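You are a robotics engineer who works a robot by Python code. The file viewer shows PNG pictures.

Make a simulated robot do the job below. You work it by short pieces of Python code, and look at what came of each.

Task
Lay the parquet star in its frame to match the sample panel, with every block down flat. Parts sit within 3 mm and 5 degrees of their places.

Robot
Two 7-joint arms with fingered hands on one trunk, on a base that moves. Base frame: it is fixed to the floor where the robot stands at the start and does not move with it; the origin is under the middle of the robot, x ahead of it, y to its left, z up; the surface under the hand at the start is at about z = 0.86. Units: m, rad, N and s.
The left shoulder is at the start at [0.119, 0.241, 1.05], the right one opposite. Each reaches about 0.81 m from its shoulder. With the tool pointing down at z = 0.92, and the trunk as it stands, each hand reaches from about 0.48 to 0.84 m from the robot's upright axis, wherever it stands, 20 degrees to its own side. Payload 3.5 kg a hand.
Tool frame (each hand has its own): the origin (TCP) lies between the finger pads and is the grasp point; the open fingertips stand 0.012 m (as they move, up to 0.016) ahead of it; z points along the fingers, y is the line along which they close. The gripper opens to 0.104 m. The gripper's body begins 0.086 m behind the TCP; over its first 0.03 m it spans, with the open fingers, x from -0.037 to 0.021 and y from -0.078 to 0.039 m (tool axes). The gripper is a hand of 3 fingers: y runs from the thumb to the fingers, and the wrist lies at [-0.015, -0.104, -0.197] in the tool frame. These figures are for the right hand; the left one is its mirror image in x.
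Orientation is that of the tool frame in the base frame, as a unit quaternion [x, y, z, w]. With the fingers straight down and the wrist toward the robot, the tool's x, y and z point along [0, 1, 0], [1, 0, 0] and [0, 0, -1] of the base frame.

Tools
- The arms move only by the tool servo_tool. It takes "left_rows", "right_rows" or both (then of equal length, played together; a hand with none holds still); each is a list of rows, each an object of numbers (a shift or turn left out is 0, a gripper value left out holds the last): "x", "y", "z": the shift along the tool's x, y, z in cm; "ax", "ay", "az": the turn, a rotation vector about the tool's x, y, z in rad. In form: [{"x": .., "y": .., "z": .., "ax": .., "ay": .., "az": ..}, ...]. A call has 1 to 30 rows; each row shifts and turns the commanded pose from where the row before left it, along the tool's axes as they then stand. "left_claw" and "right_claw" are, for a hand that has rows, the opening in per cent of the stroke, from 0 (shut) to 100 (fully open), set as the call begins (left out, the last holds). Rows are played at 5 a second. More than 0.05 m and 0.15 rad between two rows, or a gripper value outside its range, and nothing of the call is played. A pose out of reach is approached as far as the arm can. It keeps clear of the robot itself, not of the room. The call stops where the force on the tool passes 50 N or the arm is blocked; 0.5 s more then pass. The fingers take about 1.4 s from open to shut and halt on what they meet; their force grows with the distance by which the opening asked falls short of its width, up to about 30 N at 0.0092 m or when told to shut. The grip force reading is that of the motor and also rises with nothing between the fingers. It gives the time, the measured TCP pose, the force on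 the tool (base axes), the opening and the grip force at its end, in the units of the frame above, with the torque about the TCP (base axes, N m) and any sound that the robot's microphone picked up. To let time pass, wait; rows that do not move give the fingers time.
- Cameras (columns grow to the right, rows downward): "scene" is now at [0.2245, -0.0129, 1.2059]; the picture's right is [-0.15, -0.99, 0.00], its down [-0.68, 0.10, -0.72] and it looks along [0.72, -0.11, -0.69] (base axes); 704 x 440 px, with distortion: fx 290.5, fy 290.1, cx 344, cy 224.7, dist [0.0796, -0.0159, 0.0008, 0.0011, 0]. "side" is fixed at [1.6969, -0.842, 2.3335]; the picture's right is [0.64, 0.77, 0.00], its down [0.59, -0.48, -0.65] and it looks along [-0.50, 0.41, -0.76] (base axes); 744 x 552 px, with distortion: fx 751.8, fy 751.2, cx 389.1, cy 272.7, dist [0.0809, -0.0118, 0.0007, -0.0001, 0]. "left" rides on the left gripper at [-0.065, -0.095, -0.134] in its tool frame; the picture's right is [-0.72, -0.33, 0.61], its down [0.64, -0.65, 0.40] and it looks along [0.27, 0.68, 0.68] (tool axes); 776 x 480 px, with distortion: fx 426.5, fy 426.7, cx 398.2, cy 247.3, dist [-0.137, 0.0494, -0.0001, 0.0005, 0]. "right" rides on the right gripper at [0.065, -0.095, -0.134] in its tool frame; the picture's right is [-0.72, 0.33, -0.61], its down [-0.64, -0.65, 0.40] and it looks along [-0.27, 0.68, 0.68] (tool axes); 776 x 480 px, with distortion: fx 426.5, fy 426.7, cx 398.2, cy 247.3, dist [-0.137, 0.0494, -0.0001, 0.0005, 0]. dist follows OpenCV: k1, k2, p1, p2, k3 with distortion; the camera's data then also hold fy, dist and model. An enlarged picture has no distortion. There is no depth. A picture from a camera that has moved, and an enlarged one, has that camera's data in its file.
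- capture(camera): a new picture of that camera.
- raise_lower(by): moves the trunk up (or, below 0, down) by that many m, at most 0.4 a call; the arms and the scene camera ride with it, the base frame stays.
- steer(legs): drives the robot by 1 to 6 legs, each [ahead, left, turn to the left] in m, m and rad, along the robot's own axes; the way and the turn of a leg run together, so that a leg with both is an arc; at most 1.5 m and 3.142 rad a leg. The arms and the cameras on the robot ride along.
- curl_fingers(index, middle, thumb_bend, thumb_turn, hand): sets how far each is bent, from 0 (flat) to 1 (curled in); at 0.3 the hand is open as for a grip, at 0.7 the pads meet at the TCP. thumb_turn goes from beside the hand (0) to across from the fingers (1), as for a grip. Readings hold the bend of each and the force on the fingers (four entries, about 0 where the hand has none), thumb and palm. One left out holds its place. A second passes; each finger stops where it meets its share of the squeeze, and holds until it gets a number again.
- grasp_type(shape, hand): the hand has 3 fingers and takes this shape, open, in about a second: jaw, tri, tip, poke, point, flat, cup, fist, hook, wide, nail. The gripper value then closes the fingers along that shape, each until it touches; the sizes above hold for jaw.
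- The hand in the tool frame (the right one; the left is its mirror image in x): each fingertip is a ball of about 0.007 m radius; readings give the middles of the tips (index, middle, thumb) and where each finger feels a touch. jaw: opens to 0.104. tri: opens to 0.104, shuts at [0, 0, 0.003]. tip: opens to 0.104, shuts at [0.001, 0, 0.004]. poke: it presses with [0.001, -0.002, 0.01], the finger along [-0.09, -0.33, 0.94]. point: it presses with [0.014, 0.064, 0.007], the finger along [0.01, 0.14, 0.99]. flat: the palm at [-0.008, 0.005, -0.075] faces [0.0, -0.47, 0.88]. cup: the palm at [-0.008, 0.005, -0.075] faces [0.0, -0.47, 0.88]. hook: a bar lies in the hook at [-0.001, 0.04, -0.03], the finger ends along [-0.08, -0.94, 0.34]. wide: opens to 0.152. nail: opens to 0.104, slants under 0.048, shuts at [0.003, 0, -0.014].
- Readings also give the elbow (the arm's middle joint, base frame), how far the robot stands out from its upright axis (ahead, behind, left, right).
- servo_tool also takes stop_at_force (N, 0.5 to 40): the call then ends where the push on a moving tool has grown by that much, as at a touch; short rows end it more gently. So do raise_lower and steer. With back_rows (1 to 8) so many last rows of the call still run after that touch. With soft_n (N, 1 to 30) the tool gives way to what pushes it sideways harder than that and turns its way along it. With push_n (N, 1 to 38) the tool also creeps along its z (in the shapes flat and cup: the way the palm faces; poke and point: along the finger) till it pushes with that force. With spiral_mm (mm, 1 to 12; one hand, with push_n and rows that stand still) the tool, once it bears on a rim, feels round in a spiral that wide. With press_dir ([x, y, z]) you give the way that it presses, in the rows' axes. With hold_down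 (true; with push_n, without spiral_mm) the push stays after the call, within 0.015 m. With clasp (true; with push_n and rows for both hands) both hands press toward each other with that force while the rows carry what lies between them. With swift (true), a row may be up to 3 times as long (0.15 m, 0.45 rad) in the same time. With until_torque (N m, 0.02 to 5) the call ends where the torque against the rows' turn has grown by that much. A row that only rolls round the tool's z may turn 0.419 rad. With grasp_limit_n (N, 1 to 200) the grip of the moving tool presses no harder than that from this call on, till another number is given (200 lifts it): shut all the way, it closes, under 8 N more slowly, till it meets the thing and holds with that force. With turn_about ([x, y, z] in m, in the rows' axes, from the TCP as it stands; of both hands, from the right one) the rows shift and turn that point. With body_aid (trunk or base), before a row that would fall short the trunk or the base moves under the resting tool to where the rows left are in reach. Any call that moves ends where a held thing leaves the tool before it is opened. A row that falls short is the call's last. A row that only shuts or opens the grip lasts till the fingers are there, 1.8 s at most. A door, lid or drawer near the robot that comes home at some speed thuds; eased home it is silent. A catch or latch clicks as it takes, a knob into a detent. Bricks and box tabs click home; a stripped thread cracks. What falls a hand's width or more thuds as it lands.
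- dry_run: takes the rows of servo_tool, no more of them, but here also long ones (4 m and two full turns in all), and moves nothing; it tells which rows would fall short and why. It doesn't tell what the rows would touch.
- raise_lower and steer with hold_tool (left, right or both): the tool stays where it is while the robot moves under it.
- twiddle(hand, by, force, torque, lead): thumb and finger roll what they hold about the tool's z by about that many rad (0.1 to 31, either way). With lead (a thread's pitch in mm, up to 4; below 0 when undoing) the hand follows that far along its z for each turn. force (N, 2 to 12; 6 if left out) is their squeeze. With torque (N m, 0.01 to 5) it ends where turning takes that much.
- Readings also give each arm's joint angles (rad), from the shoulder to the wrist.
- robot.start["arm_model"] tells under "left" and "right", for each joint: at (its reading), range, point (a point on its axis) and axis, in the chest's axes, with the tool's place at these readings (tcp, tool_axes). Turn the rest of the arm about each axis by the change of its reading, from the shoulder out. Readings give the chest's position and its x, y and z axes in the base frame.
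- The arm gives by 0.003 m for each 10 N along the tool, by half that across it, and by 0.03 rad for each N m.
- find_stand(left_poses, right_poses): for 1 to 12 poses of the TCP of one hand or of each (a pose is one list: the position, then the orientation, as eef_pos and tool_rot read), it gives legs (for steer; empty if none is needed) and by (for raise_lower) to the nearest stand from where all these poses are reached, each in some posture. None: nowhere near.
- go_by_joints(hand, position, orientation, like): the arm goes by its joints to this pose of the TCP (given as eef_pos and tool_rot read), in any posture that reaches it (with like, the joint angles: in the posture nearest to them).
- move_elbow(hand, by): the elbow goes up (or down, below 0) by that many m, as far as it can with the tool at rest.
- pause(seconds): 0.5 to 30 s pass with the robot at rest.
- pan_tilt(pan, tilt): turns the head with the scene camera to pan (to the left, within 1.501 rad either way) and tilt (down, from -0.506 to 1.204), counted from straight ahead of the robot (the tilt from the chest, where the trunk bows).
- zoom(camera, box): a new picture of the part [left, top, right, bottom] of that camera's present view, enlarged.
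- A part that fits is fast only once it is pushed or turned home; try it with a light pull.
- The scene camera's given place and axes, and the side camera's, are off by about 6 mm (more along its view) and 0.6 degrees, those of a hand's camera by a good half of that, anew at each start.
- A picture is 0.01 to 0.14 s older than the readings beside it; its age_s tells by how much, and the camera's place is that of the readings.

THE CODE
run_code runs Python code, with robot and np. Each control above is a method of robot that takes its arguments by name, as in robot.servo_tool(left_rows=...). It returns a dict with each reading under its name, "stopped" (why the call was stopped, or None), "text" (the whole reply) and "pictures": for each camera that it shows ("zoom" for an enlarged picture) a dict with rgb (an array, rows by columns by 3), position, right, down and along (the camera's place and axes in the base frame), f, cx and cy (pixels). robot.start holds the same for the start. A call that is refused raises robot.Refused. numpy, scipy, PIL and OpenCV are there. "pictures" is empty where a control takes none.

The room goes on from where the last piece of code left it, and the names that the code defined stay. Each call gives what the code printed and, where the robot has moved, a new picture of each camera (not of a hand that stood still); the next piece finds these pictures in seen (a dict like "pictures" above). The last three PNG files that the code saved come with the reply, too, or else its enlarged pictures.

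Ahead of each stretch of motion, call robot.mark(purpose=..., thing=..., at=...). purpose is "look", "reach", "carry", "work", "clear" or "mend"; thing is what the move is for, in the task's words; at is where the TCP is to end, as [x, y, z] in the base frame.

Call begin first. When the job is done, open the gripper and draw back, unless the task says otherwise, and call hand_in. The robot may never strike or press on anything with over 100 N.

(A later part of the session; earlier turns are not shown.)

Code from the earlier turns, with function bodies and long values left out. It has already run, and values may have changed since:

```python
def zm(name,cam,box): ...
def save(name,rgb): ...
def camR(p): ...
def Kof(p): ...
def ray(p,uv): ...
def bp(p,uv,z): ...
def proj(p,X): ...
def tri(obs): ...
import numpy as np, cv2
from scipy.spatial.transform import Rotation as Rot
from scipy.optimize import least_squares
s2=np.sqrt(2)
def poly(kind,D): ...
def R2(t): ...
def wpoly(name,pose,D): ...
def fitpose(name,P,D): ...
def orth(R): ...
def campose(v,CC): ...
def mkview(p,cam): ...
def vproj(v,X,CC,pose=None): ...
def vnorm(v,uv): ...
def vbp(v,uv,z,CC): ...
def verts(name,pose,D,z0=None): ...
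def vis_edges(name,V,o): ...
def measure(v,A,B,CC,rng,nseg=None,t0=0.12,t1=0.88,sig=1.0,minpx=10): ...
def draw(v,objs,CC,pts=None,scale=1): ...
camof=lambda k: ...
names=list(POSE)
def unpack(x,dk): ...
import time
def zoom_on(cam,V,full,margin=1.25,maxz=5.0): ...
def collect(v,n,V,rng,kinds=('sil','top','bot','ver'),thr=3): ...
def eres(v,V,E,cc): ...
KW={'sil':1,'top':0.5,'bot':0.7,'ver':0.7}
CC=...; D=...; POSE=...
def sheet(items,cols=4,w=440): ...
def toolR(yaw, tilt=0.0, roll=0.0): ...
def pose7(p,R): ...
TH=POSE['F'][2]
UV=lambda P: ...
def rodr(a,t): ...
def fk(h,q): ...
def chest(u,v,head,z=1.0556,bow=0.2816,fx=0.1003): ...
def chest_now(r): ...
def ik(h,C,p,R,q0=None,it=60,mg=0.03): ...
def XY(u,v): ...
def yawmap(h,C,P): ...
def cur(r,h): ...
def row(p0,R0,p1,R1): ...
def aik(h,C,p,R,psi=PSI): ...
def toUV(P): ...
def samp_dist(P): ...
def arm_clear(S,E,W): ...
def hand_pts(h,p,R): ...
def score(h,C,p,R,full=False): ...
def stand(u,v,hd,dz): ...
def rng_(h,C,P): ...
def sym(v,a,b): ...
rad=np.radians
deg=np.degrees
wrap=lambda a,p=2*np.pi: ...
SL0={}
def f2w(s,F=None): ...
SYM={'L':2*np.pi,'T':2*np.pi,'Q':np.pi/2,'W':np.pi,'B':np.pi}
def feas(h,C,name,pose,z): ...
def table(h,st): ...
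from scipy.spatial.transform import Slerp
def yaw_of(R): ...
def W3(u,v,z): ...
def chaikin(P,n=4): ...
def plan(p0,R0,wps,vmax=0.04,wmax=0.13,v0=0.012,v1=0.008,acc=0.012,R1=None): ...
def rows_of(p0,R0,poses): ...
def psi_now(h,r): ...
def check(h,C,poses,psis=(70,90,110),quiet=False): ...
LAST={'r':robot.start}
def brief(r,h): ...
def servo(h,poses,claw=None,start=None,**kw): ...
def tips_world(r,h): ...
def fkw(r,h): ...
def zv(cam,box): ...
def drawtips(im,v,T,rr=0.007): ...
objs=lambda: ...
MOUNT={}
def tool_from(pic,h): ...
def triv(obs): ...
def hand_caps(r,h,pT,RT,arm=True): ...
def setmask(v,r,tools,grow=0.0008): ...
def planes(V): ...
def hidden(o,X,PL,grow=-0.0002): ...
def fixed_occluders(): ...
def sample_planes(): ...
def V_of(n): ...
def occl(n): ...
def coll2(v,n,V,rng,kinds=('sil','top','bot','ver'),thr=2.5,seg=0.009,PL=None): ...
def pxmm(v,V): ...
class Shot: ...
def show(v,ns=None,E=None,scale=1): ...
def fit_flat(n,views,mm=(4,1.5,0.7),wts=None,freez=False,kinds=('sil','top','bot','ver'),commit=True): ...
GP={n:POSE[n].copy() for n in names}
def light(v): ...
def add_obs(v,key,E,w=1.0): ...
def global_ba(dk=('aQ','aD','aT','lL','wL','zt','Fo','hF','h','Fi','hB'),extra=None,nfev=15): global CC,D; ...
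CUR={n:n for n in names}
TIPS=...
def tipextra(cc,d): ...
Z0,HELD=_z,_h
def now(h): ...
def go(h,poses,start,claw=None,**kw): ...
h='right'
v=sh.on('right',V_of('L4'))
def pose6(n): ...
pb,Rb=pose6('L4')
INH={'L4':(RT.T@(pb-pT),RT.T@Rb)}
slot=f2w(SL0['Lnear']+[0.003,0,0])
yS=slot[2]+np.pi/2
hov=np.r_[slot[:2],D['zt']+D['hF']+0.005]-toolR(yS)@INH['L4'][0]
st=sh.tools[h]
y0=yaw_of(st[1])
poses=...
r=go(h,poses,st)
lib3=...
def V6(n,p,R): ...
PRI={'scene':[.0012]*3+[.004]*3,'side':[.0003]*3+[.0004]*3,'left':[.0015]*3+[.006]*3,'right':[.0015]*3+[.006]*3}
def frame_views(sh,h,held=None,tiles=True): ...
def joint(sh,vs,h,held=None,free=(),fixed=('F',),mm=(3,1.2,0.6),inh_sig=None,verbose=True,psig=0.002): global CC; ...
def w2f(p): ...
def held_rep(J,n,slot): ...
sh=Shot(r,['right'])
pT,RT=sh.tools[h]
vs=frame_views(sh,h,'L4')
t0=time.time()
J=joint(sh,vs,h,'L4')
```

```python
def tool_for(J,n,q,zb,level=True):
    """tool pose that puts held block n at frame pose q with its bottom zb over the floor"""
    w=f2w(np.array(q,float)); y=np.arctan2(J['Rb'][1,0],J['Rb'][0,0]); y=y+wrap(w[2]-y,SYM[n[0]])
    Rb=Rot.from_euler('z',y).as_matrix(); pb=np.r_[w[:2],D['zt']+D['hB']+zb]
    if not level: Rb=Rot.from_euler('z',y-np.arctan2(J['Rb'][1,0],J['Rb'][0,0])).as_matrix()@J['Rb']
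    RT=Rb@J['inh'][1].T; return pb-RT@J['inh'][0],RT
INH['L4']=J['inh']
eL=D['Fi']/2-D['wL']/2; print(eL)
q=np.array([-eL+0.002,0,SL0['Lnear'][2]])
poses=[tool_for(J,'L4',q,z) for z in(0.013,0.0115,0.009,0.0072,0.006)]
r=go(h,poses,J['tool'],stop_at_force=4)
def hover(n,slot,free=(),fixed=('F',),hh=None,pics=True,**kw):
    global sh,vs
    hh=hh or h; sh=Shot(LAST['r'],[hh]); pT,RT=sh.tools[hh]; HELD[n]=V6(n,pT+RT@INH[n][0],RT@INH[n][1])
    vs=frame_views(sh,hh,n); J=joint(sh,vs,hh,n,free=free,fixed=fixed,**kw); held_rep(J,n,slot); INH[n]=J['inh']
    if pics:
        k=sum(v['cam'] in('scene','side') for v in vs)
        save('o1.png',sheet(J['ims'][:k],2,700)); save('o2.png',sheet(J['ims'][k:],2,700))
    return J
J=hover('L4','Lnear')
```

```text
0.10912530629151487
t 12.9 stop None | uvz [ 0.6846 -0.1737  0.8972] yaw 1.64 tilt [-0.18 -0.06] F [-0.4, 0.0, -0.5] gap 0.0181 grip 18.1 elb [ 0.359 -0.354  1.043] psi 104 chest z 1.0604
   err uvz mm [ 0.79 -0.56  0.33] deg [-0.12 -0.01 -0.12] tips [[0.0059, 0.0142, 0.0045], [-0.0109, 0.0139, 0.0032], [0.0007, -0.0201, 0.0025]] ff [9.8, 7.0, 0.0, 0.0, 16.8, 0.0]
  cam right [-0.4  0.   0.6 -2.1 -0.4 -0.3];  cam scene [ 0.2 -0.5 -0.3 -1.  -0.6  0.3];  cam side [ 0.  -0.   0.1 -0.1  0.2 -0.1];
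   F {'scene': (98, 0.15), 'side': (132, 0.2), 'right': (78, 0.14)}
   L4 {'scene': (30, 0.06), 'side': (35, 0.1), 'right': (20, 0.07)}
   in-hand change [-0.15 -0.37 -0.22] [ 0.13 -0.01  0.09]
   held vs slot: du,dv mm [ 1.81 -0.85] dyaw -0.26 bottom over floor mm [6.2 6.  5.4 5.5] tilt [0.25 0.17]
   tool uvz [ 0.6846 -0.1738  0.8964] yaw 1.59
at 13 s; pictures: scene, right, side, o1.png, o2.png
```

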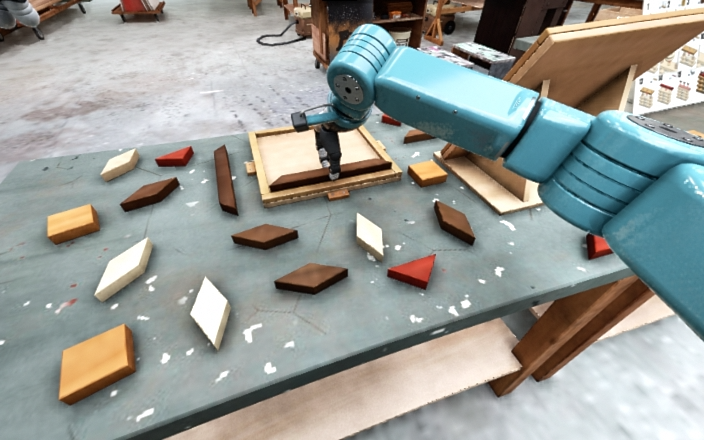

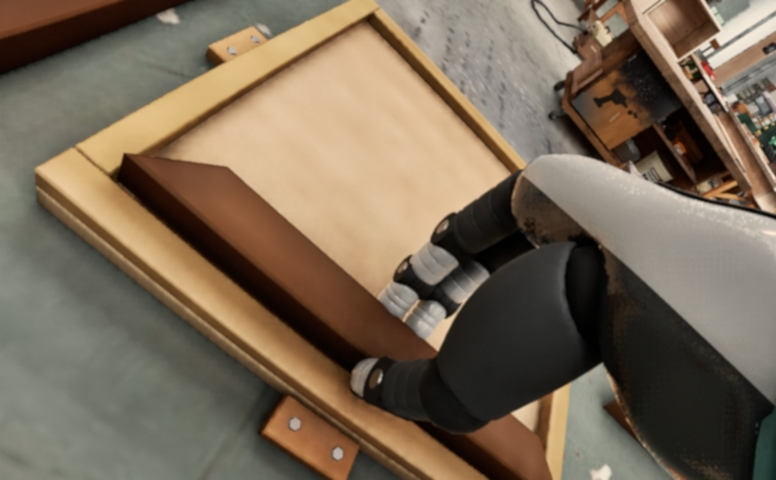

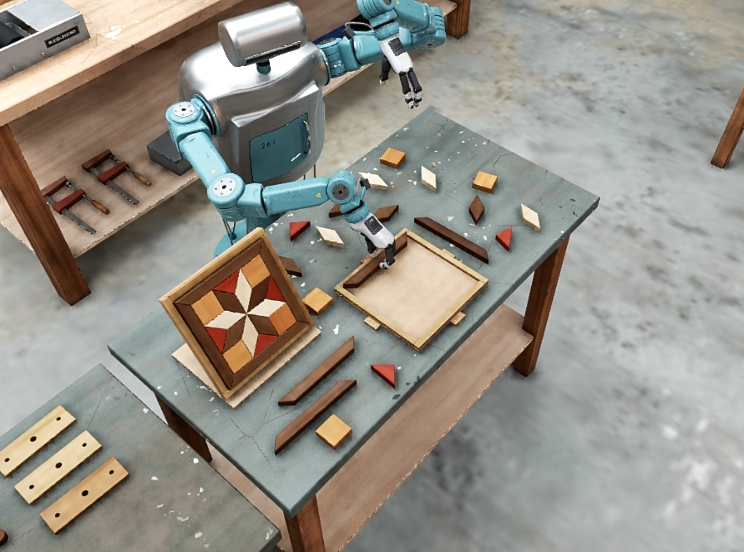

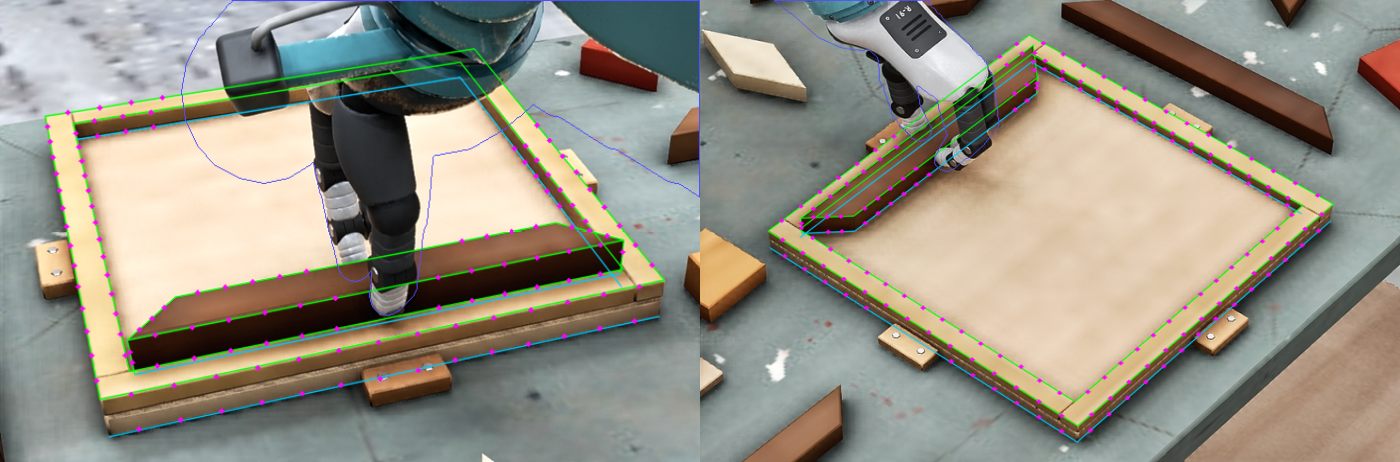

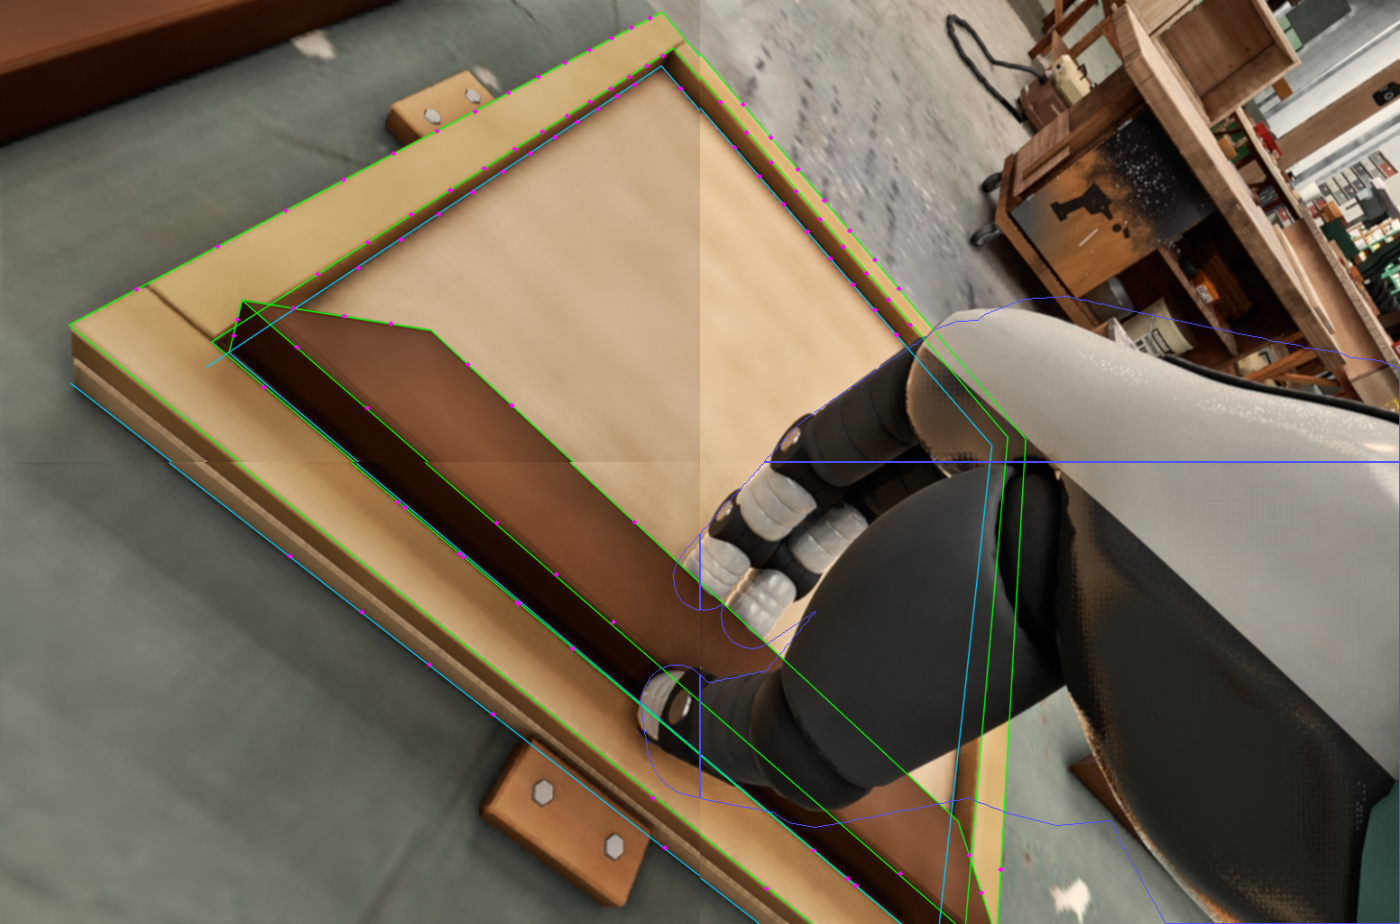

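```python
q=np.array([-eL-0.0002,0,SL0['Lnear'][2]])
t1=tool_for(J,'L4',q,0.0048); t0_=J['tool']
def lerp(a,b,n):
    sl=Slerp([0,1],Rot.from_matrix([a[1],b[1]])); return [(a[0]+(b[0]-a[0])*t,sl(t).as_matrix()) for t in np.linspace(0,1,n+1)[1:]]
r=go(h,lerp(t0_,t1,3),J['tool'],stop_at_force=4)
J=hover('L4','Lnear',pics=False)
print(r['text'][r['text'].find('right_eef'):r['text'].find('right_joint')])
```

```text
t 13.9 stop None | uvz [ 0.6806 -0.1736  0.8946] yaw 1.87 tilt [-0.1 -0.1] F [2.1, 0.7, -0.6] gap 0.0187 grip 17.9 elb [ 0.36  -0.361  1.04 ] psi 104 chest z 1.0604
   err uvz mm [-1.37 -0.67 -0.85] deg [-0.22  0.19  0.03] tips [[0.0061, 0.015, 0.0028], [-0.0109, 0.0139, 0.0032], [0.0007, -0.0201, 0.0025]] ff [9.9, 8.5, 0.0, 0.0, 16.5, 0.0]
  cam right [ 0.7 -0.8  0.9 -1.1  1.7  2.3];  cam scene [ 0.2 -0.5 -0.2 -0.9 -0.4  0.1];  cam side [ 0.  -0.   0.1 -0.1  0.2 -0.1];
   F {'scene': (96, 0.13), 'side': (131, 0.2), 'right': (74, 0.1)}
   L4 {'scene': (29, 0.06), 'side': (34, 0.06), 'right': (15, 0.05)}
   in-hand change [ 0.59  0.6  -0.23] [-0.17  1.3  -0.21]
   held vs slot: du,dv mm [-0.29 -0.56] dyaw 0.07 bottom over floor mm [2.1 2.5 6.3 6.8] tilt [ 0.04 -1.14]
   tool uvz [ 0.6819 -0.1741  0.8948] yaw 1.70
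right_eef_pos: [0.7015, -0.058, 0.8958]
right_tool_rot: [0.634, 0.773, 0.001, 0.001]
right_contact_force: [2.1, 0.7, -0.6]
right_torque: [0.01, -0.04, 0.01]
right_finger_gap: 0.0187
right_grasp_force: 17.9
right_shape: jaw
right_bend: [0.65, 0.64, 0.6, 1.0]
right_finger forces: [9.9, 8.5, 0.0, 0.0, 16.5, 0.0]
right_fingertips: [[0.0061, 0.015, 0.0028], [-0.0109, 0.0139, 0.0032], [0.0007, -0.0201, 0.0025]]
right_touch: [[0.0057, 0.0107, 0.0029], [-0.0108, 0.0098, 0.0035], [-0.0007, -0.0146, 0.0026]]
at 14 s; pictures: scene, side, 178_zoom.png, 179_zoom.png, 180_zoom.png
```

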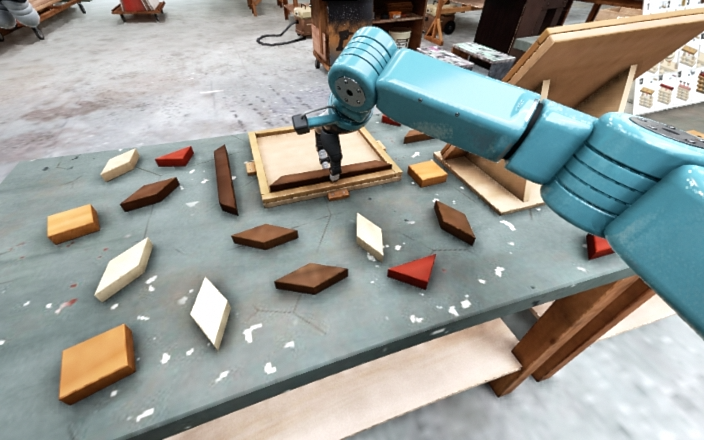

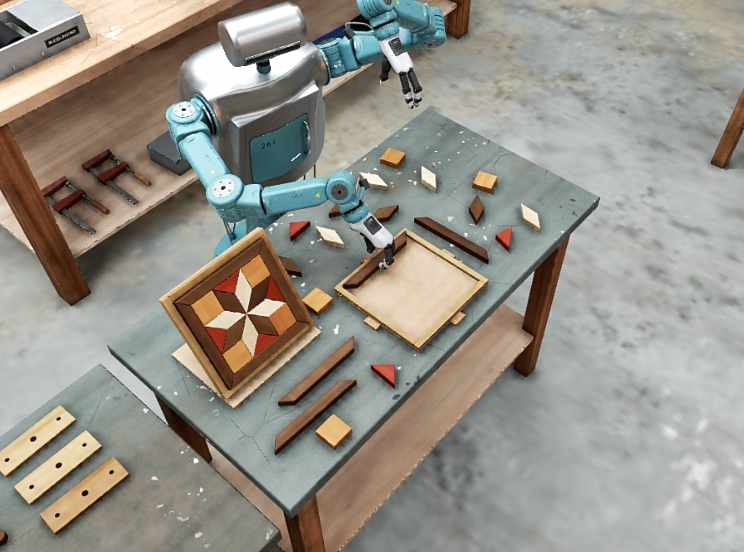

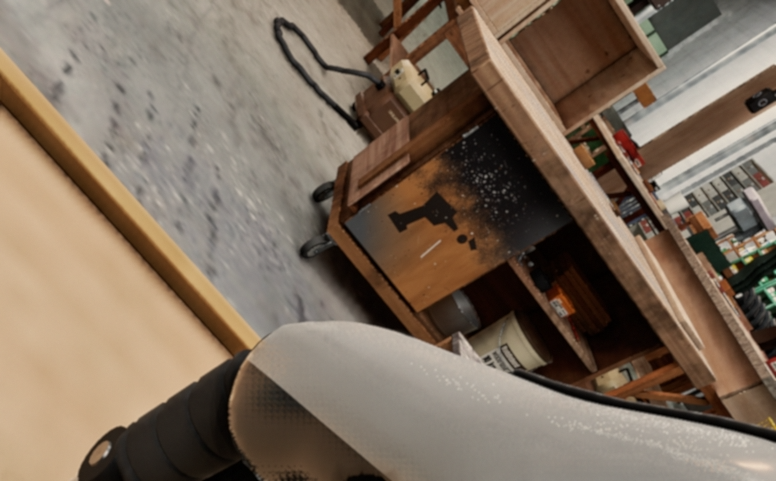

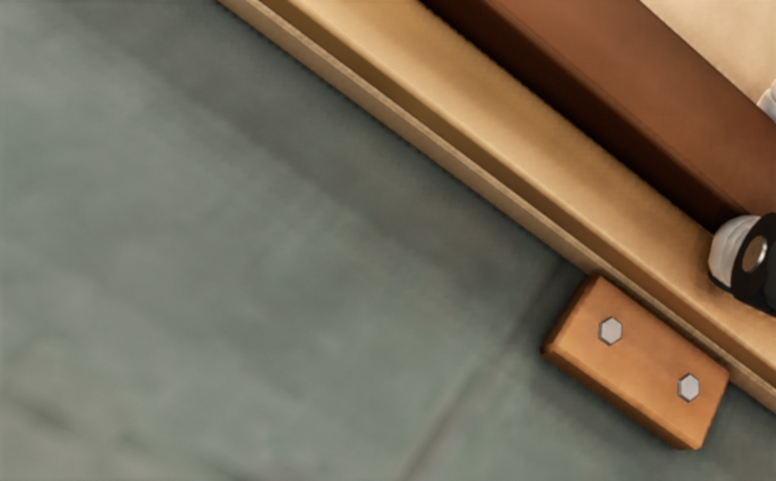

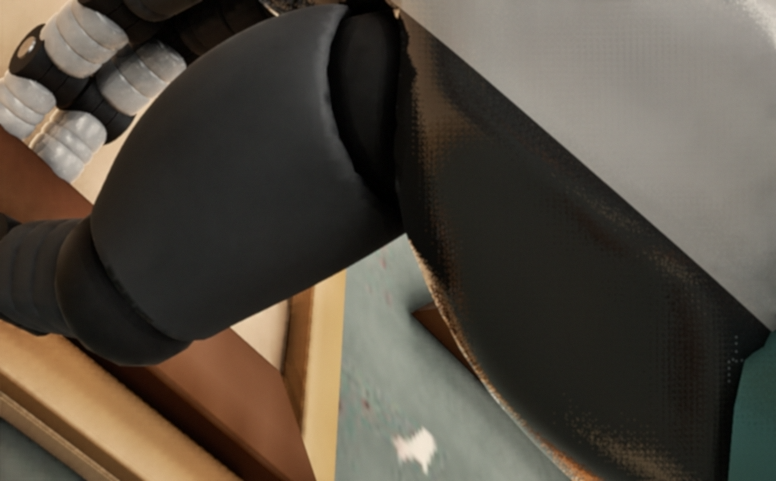

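```python
def grasp_pose(h,n,gdeg,depth=0.0,pose=None):
    """TCP pose for the high grip. gdeg: direction of tool y in the block's own axes"""
    pose=POSE[n] if pose is None else pose; s=1 if h=='right' else -1; k=n[0]; yaw=pose[2]+rad(gdeg); R=toolR(yaw)
    # where the block's origin is to lie in the tool's x,y
    if k=='L': c=[-s*0.001,-0.001]; w=D['wL']
    elif k=='Q': c=[-s*0.001,-0.001]; w=D['aQ']
    elif k=='T':
        hh=D['aT']/s2
        if abs(wrap(rad(gdeg-90)))<0.1: c=[-s*0.0022,-0.0037-0.001]; w=hh-0.0056
        else: c=[0,hh/6-0.001]; w=hh
    else:
        w=D['aD']/s2; ax=R.T@np.r_[np.cos(pose[2]),np.sin(pose[2]),0]; sg=np.sign(ax[0]*ax[1])*s   # side to which the finger face is shifted
        c=[s*(0.003 if sg<0 else -0.0055),-0.001]
    p=np.r_[pose[:2],D['zt']+D['h']-0.0006-depth]-R@np.r_[c,0]
    return p,R,w
def lay(n,pose): POSE[n]=np.array(pose,float); Z0[n]=D['hB']; HELD.pop(n,None)
g,Rg,w=grasp_pose(h,'T3',90); yg=yaw_of(Rg); st=J['tool']; y0=yaw_of(st[1])
robot.mark(purpose='clear',thing='border strip',at=[float(st[0][0]),float(st[0][1]),0.93])
r=go(h,[st]*2,st,claw=53)
lay('L4',[J['pb'][0],J['pb'][1],np.arctan2(J['Rb'][1,0],J['Rb'][0,0])])
poses=plan(*st,[np.r_[st[0][:2],0.935,y0],np.r_[W3(0.43,-0.27,0.96),yg],np.r_[g[:2],0.945,yg],np.r_[g[:2],0.905,yg]],v0=0.008,v1=0.008,acc=0.011)
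check(h,chest_now(r),poses,psis=(95,110))
robot.mark(purpose='reach',thing='red triangle',at=[float(a) for a in g])
r=go(h,poses,st)
sh=Shot(r,[h]); vs=frame_views(sh,None); J0=joint(sh,vs,h,free=['L4'],verbose=2)
def rep(n,slot):
    e=w2f(POSE[n])-SL0[slot]; print(n,slot,'du,dv',(e[:2]*1000).round(2),'dyaw %.2f'%deg(wrap(e[2],SYM[n[0]])))
rep('L4','Lnear'); save('o1.png',sheet(J0['ims'],2,700))
v=sh.on(h,V_of('T3')); x,E=fit_flat('T3',[v],commit=False); v2=sh.on('scene',V_of('T3')); fit_flat('T3',[v2],commit=False); save('o2.png',show(v,['T3'],E[0]))
```

```text
t 15.7 stop None | uvz [ 0.6808 -0.1727  0.8965] yaw 2.04 tilt [-0.11 -0.06] F [0.2, 0.5, -0.2] gap 0.0545 grip 0.0 elb [ 0.36  -0.361  1.04 ] psi 104 chest z 1.0604
   err uvz mm [-1.07  1.37  1.64] deg [0.03 0.04 0.34] tips [[0.0055, 0.034, 0.0042], [-0.0106, 0.0342, 0.0046], [-0.0007, -0.036, 0.0032]] ff [0.0, 0.1, 0.1, 0.1, 0.1, 0.0]
17 rows; hand-sample 0.074; reach 0.281..0.508 margin [-1.42  0.18] arm clear [0.088 0.047]
t 19.6 stop None | uvz [ 0.3939 -0.5053  0.9036] yaw -0.12 tilt [-0.32  0.22] F [1.1, 0.1, 0.2] gap 0.0544 grip 0.0 elb [ 0.01  -0.556  1.071] psi 92 chest z 1.0578
   err uvz mm [ 0.36 -0.03 -1.41] deg [ 0.27 -0.28  0.14] tips [[0.0058, 0.0343, 0.0042], [-0.0106, 0.0342, 0.0046], [-0.0002, -0.0342, 0.0029]] ff [0.0, 0.0, 0.0, 0.0, 0.0, 0.0]
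  cam scene [ 0.6  0.6 -0.4  0.1 -0.9  0.6];  cam side [ 0.1 -0.   0.2 -0.2  0.3 -0.2];
   F {'scene': (136, 0.11), 'side': (136, 0.21)}
   L4 {'scene': (31, 0.54), 'side': (52, 0.08)}
L4 Lnear du,dv [-0.62  0.62] dyaw 0.09
T3 moved mm [ 0.06 -1.04] deg -0.04  pts [20] med mm [0.06]
T3 moved mm [ 0.02 -0.21] deg 0.02  pts [35] med mm [0.04]
at 20 s; pictures: scene, right, side, o1.png, o2.png
```

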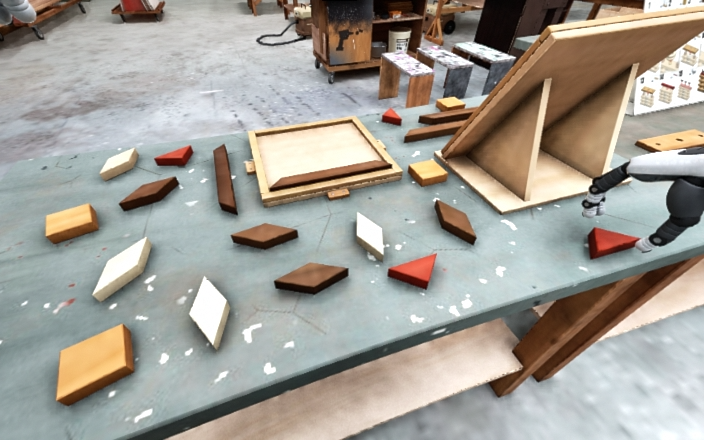

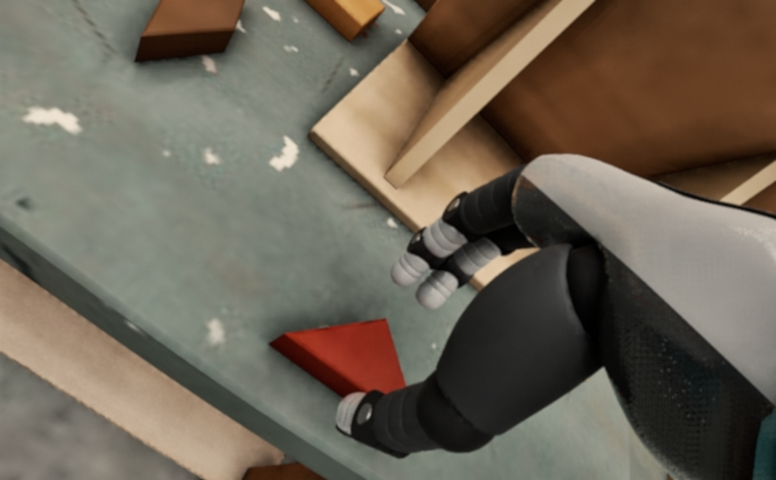

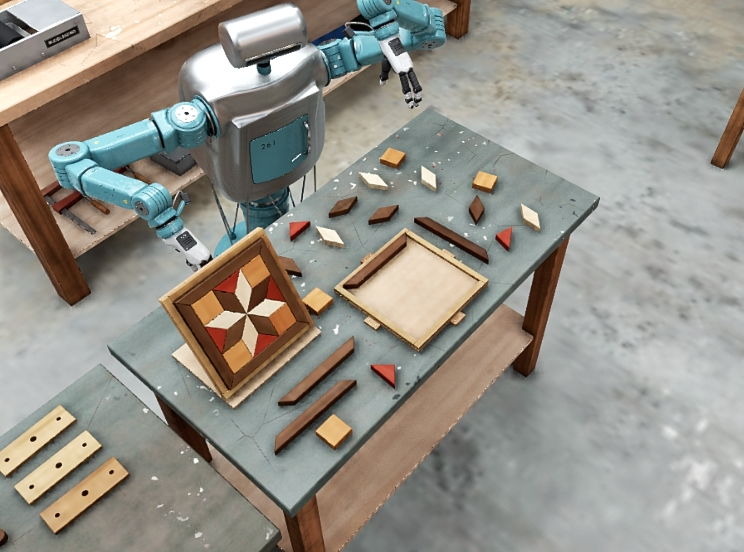

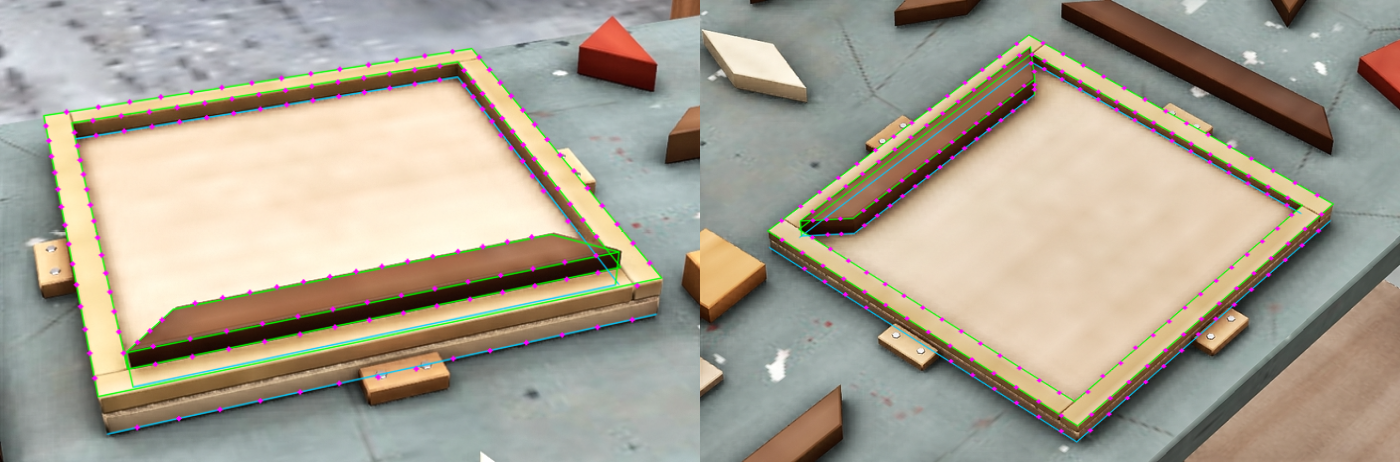

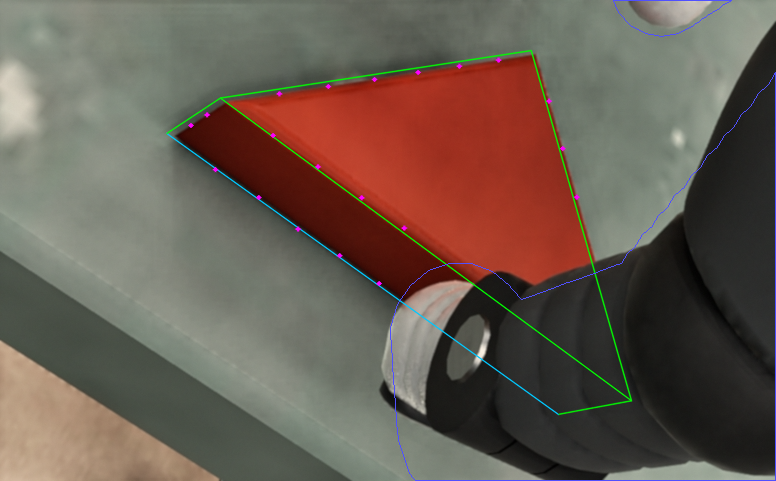

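```python
CCk=CC; CC=J0['cc']
x,E=fit_flat('L4',vs,freez=True,commit=False,mm=(2.5,1.2,0.7))
CC=CCk
print(w2f(x[:3])*1000, (D['hB']+x[3])*1000)
save('o1.png',zv('side',[330,225,430,300])['rgb']); save('o2.png',zv('scene',[255,150,400,210])['rgb'])
```

```text
L4 moved mm [ 0.29 -0.45] deg -0.02 dz 0.63 pts [36, 56] med mm [0.2  0.07]
[ -108.9233     0.1704 -1569.6342] 11.356569661406528
at 20 s; pictures: o1.png, o2.png
```

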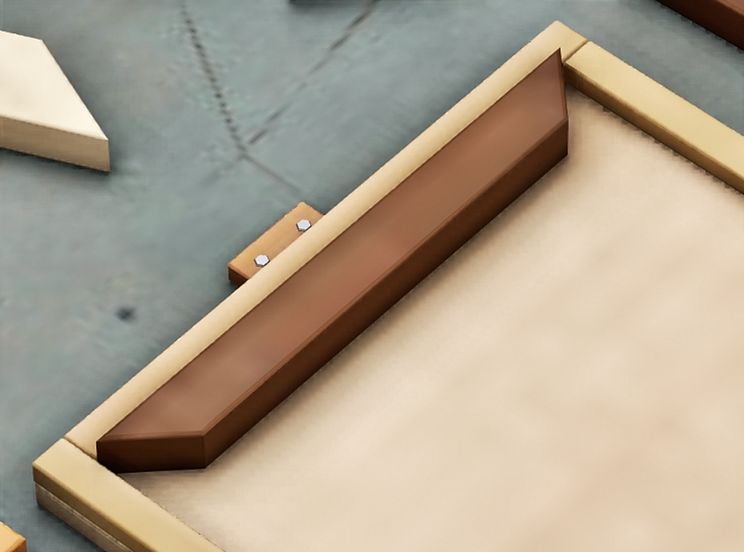

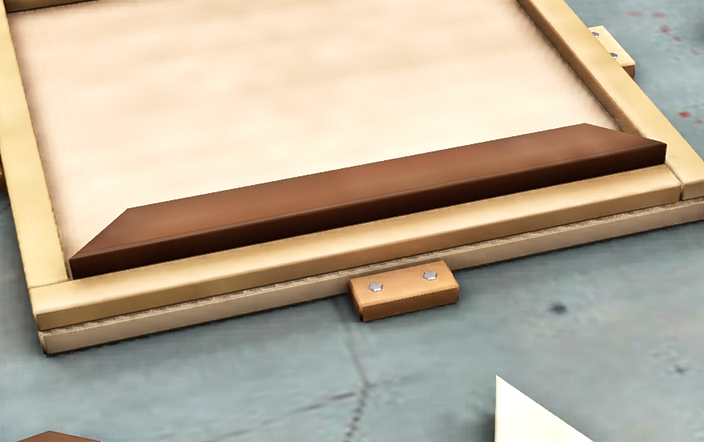

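```python
POSE['L4']=x[:3].copy()
def visible(f,n,frac=0.5):
    V=V_of(n); o,Rc=campose(f,CC); H,W=f['rgb'].shape[:2]; V=V[:len(V)//2]
    if (((V-o)@Rc[2])/np.linalg.norm(V-o,axis=1)).min()<0.55: return False
    uv=vproj(f,V,CC); ok=(uv>2).all(1)&(uv[:,0]<W-2)&(uv[:,1]<H-2)
    ok[ok]=~f['mask'][uv[ok,1].astype(int),uv[ok,0].astype(int)]
    return ok.mean()>=frac
def pregrasp(n,hh=None,others=3):
    """measure block n against the hand, with resting neighbours as a reference"""
    global sh
    hh=hh or h; sh=Shot(LAST['r'],[hh]); f=sh.full[hh]
    st=[m for m in names if m not in(n,'F') and m not in Z0 and m not in HELD and visible(f,m)]
    st=sorted(st,key=lambda m:np.linalg.norm(POSE[m][:2]-POSE[n][:2]))[:others]
    vs=[sh.on(hh,V_of(m)) for m in [n]+st]
    p0=POSE[n].copy(); Jg=joint(sh,vs,hh,fixed=[n]+st,mm=(3,1.2,0.6),verbose=2)
    Jg=joint(sh,vs,hh,free=[n],fixed=st,mm=(2.5,0.8),verbose=False,psig=0.0006)
    d=POSE[n]-p0; pe=np.array(LAST['r'][hh+'_eef_pos'])
    print('  ',n,'moved',(d[:2]@R2(TH)*1000).round(2),'%.2f'%deg(d[2]),'tool',toUV(Jg['tool'][0])[0],'cam',toUV(sh.tools[hh][0])[0],'eef',toUV(pe)[0])
    save('o1.png',sheet(Jg['ims'],2,600)); return Jg
Jg=pregrasp('T3')
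```

```text
cam right [ 0.   0.5 -0.1  5.5 -3.5  1.8];
   T3 {'right': (22, 0.03)}
   B4 {'right': (27, 0.07)}
   Q3 {'right': (14, 0.21)}
   L2 {'right': (1, 0.18)}
   T3 moved [0.38 0.22] 0.10 tool [ 0.3944 -0.5042  0.9034] cam [ 0.3939 -0.5053  0.9036] eef [ 0.3928 -0.5043  0.9035]
at 20 s; pictures: o1.png
```

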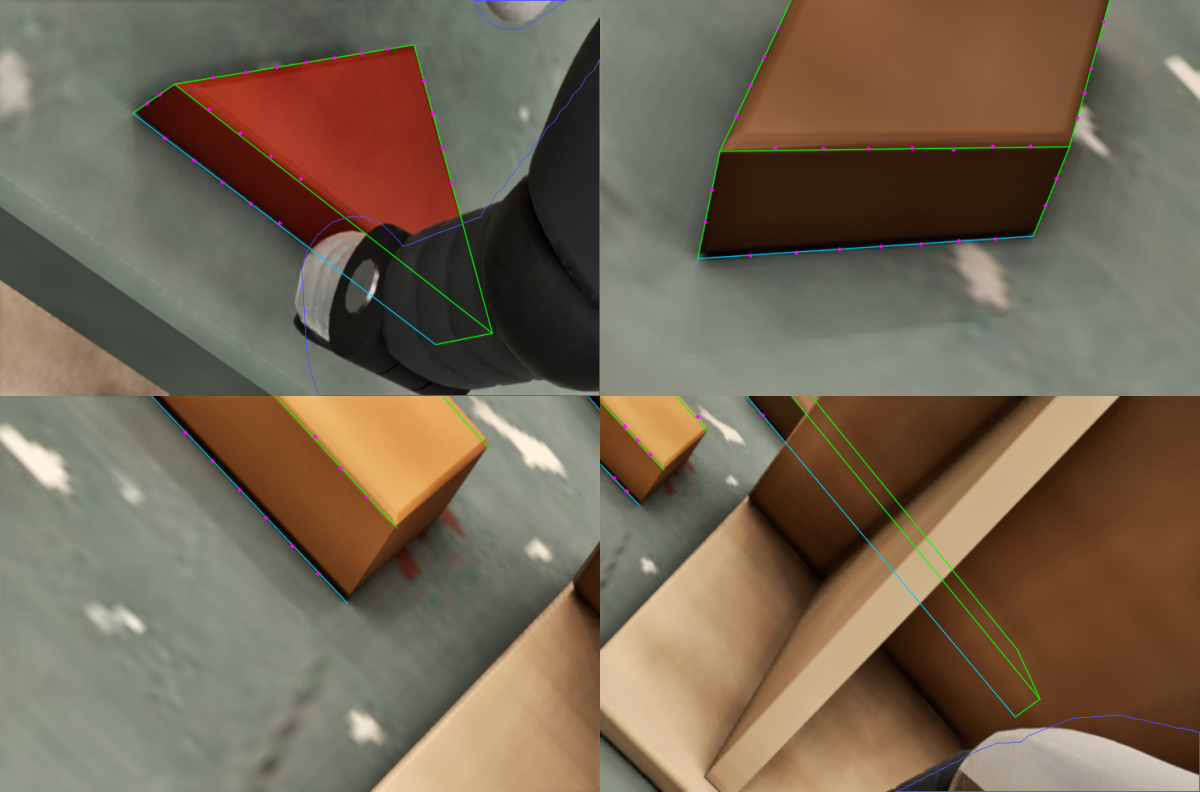

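```python
def descend_close(n,gdeg,Jg,hh=None,depth=-0.0014,lim=13):
    hh=hh or h; g,Rg,w=grasp_pose(hh,n,gdeg,depth); st=Jg['tool']; dz=st[0][2]-g[2]
    fr=[0.3,0.62,0.85,0.96,1.0] if dz<0.035 else [0.2,0.45,0.7,0.87,0.96,1.0]
    sl=Slerp([0,1],Rot.from_matrix([st[1],Rg])); poses=[]
    for t in fr:
        k=min(1,t*1.7); poses.append((np.r_[st[0][:2]+(g-st[0])[:2]*k,st[0][2]-dz*t],sl(k).as_matrix()))
    rr=go(hh,poses,st)
    rr=robot.servo_tool(**{hh+'_rows':[{}],hh+'_claw':0},grasp_limit_n=lim); LAST['r']=rr
    print('  closed t',rr['time'],'gap',rr[hh+'_finger_gap'],'grip',rr[hh+'_grasp_force'],'ff',rr[hh+'_finger forces'],'F',rr[hh+'_contact_force'],'\n   tips',rr[hh+'_fingertips'],'touch',rr.get(hh+'_touch'))
    return rr,(g,Rg)
r,gp=descend_close('T3',90,Jg)
def inhand(n,gp,hh=None):
    """block against the hand just after the grip; it is taken to lie on the table"""
    global sh
    hh=hh or h; sh=Shot(LAST['r'],[hh]); f=sh.full[hh]
    st=[m for m in names if m not in(n,'F') and m not in Z0 and m not in HELD and visible(f,m) and m[0]!='L']
    st=sorted(st,key=lambda m:np.linalg.norm(POSE[m][:2]-POSE[n][:2]))[:2]
    v=sh.on(hh,V_of(n),margin=1.4); fit_flat(n,[v],mm=(5,2,0.8))
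    pT,RT=sh.tools[hh]; pb,Rb=pose6(n); INH[n]=(RT.T@(pb-pT),RT.T@Rb)
    Jg=joint(sh,[v]+[sh.on(hh,V_of(m)) for m in st],hh,held=n,fixed=st,mm=(2,0.8),inh_sig=[.002,.002,.002,.03,.03,.03])
    INH[n]=Jg['inh']; pb,Rb=Jg['pb'],Jg['Rb']
    print('   in hand',(INH[n][0]*1000).round(1),'block z %.1f'%((pb[2]-D['zt'])*1000),'tilt',deg(Rb[:2,2]).round(2),'tool',toUV(Jg['tool'][0])[0],'planned',toUV(gp[0])[0])
    save('o1.png',Jg['ims'][0]); return Jg
Jg=inhand('T3',gp)
```

```text
t 20.9 stop None | uvz [ 0.3931 -0.5052  0.8837] yaw -0.05 tilt [ 0.25 -0.06] F [0.1, 0.5, 0.2] gap 0.0544 grip 0.2 elb [ 0.011 -0.551  1.069] psi 89 chest z 1.0578
   err uvz mm [-0.86 -0.14  1.69] deg [-0.1   0.24  0.11] tips [[0.0058, 0.0343, 0.0042], [-0.0106, 0.0342, 0.0046], [-0.0002, -0.0342, 0.0029]] ff [0.0, 0.0, 0.1, 0.1, 0.1, 0.0]
  closed t 22.8 gap 0.0277 grip 12.2 ff [7.7, 6.7, 0.0, 0.1, 12.3, 0.0] F [-0.3, -0.4, 0.2] 
   tips [[0.0059, 0.0192, 0.004], [-0.0115, 0.0208, 0.0038], [-0.0006, -0.0229, 0.003]] touch [[0.0036, 0.016, 0.0036], [-0.0083, 0.0177, 0.0043], [0.0005, -0.0159, 0.0041]]
T3 moved mm [-1.73 -0.23] deg -0.66  pts [13] med mm [0.07]
  cam right [ 0. -0.  0. -0. -0. -0.];
   T3 {'right': (14, 0.06)}
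   in-hand change [ 0.2  -0.64 -0.96] [0.03 0.06 0.17]
   in hand [-2.  -6.  19.7] block z 1.0 tilt [ 0.04 -0.05] tool [ 0.393  -0.5053  0.8836] planned [ 0.3939 -0.5051  0.8821]
at 23 s; pictures: scene, right, side, o1.png
```

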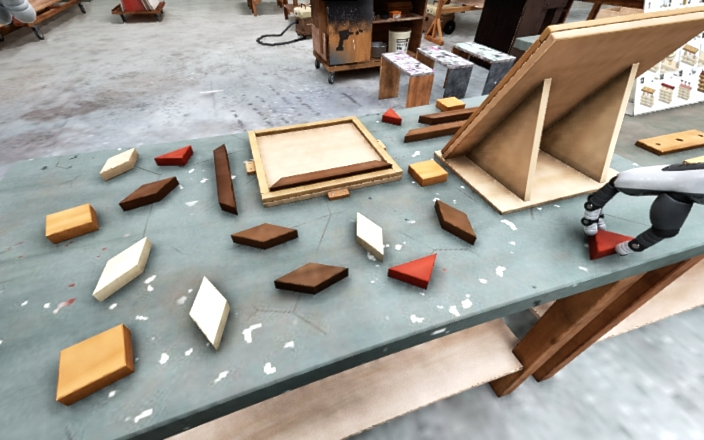

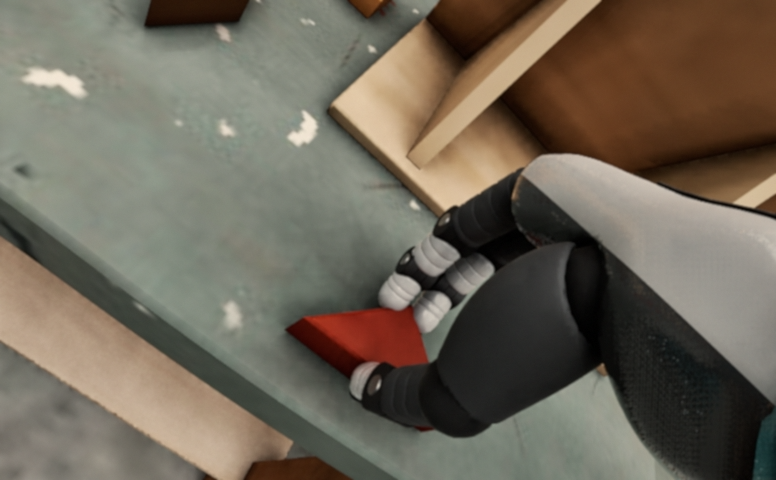

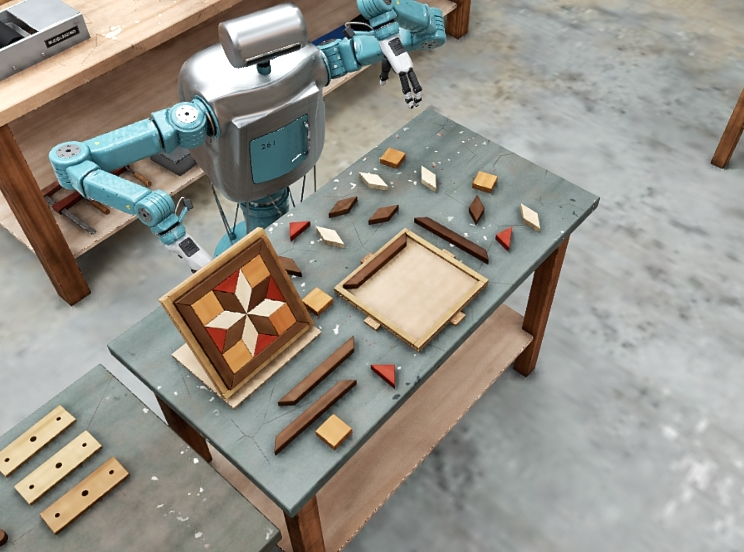

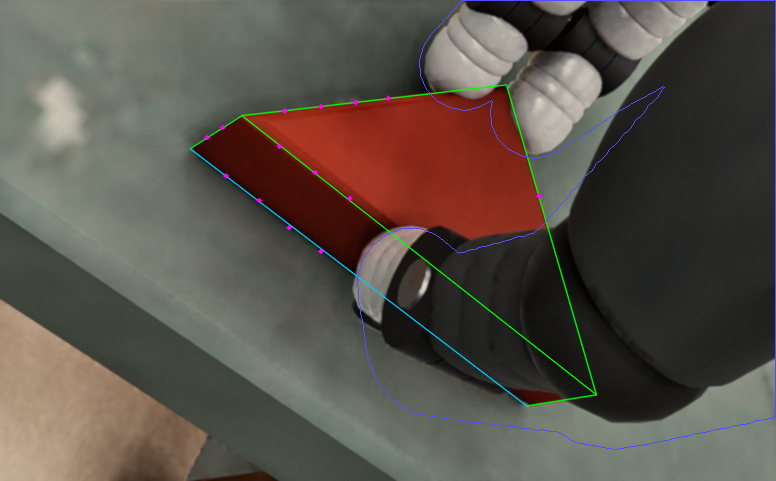

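```python
def campos_tool(hh,cc): return MOUNT[hh][0]+MOUNT[hh][1].T@cc[hh][:3]
rayR=np.array([-0.065,0.115,0.138]); rayR/=np.linalg.norm(rayR)
tgtR=campos_tool('right',CC)@rayR+0.0047
TIPS=[(v,X,u,sg if v['cam'] in('left','right') else 2.0) for v,X,u,sg in TIPS]
def ex2(cc,d): return np.r_[tipextra(cc,d),np.tile((campos_tool('right',cc)@rayR-tgtR)/0.0001/6,36)]
Fold=POSE['F'].copy(); relL4=w2f(POSE['L4']); cp0=campos_tool('right',CC); ztold=D['zt']
s=global_ba(extra=ex2,nfev=25)
for n in names:
    if n not in('L4','T3'): POSE[n]=GP[CUR[n]].copy()
POSE['L4']=f2w(relL4)
dcam=campos_tool('right',CC)-cp0; print('camera shift in tool',dcam*1000,'frame',POSE['F'],Fold)
INH['T3']=(INH['T3'][0]+dcam,INH['T3'][1]); print(INH['T3'][0]*1000)
print([((vproj(v,X,CC)[0]-u)/pxmm(v,X[None])).round(1) for v,X,u,sg in TIPS])
```

```text
scene [-0.5  4.7  7.3  5.4 -2.8 10. ] +- [0.4 0.3 0.3 0.4 0.6 0.5]
side [ 2.2 -2.5  5.3 -4.8 -2.8  0.5] +- [1.7 1.5 1.4 0.7 0.8 0.7]
left [-3.2  3.1 -6.  -2.6  6.4  4.2] +- [0.4 0.4 0.5 1.1 0.9 0.7]
right [-2.8 -1.4  0.6  6.2 -1.9  3.1] +- [0.3 0.3 0.1 0.5 0.7 0.7]
{'aQ': 55.34, 'aD': 55.12, 'aT': 54.95, 'lL': 216.2, 'wL': 25.41, 'h': 18.2, 'zt': 860.01, 'Fo': 274.06, 'Fi': 244.0, 'hF': 20.4, 'hB': 10.77} rms 0.51 1885
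camera shift in tool [-1.951   2.8374  3.1437] frame [ 0.8068 -0.0417  0.1655] [ 0.8037 -0.0421  0.1641]
[-3.9424 -3.1731 22.8038]
[array([0.1, 0.1]), array([-0.5,  0.4]), array([-0.4, -0.3]), array([ 0.3, -0.1]), array([-2.7, -2.1]), array([-1.9, -3.6]), array([-1.3, -2.6]), array([ 3.8, -0.6]), array([ 4.9, -1.7])]
at 23 s; pictures: none, as the robot has not moved
```

```python
def tool_inh(n,q,zb,yaw_hint):
    w=f2w(np.array(q,float)); best=None
    for k in range(int(round(2*np.pi/SYM[n[0]]))):
        RT=Rot.from_euler('z',w[2]+k*SYM[n[0]]).as_matrix()@INH[n][1].T; e=abs(wrap(yaw_of(RT)-yaw_hint))
        if best is None or e<best[0]: best=(e,RT)
    RT=best[1]; return np.r_[w[:2],D['zt']+D['hB']+zb]-RT@INH[n][0],RT
st=now(h); y0=yaw_of(st[1])
hp,hR=tool_inh('T3',[-0.0833+0.006,0,SL0['Tnear'][2]],0.015,y0); yS=yaw_of(hR)
poses=plan(*st,[np.r_[st[0][:2],0.93,y0],np.r_[W3(0.43,-0.26,0.95),yS],np.r_[hp[:2],0.95,yS],np.r_[hp,yS]],v0=0.006,v1=0.006,acc=0.010,R1=hR)
check(h,chest_now(r),poses,psis=(100,110))
robot.mark(purpose='carry',thing='red triangle',at=[float(hp[0]-0.006),float(hp[1]),float(hp[2]-0.008)])
r=go(h,poses,st)
J=hover('T3','Tnear',free=['L4'],verbose=2); rep('L4','Lnear')
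```

```text
19 rows; hand-sample 0.074; reach 0.276..0.541 margin [0.16 0.16] arm clear [0.076 0.036]
t 27.0 stop None | uvz [ 0.7179 -0.1704  0.9072] yaw 0.86 tilt [ 0.38 -0.29] F [-0.2, 0.1, 0.3] gap 0.0264 grip 13.0 elb [ 0.374 -0.32   1.054] psi 105 chest z 1.0611
   err uvz mm [ 3.11 -0.59 -1.36] deg [-0.2   0.12 -0.1 ] tips [[0.0059, 0.018, 0.0037], [-0.0115, 0.0198, 0.0039], [0.0, -0.0228, 0.0029]] ff [7.9, 6.9, 0.0, 0.0, 11.0, 0.0]
  cam right [-0.8  0.3 -0.2 -4.6  0.4 -1.4];  cam scene [ 0.   0.  -0.3 -0.4 -0.3  0.5];  cam side [ 0.  -0.   0.2 -0.2  0.2 -0.3];
   F {'scene': (119, 0.15), 'side': (131, 0.18), 'right': (82, 0.13)}
   L4 {'scene': (34, 0.15), 'side': (22, 1.29), 'right': (23, 0.03)}
   T3 {'scene': (16, 0.17), 'side': (17, 0.3), 'right': (28, 0.1)}
   in-hand change [0.87 0.15 0.84] [-1.76  1.01  0.49]
   held vs slot: du,dv mm [6.96 0.01] dyaw -0.69 bottom over floor mm [11.4 12.9 12.4] tilt [-1.4  -0.69]
   tool uvz [ 0.7167 -0.1705  0.9066] yaw 0.75
L4 Lnear du,dv [ 0.58 -0.32] dyaw 0.04
at 27 s; pictures: scene, right, side, o1.png, o2.png
```

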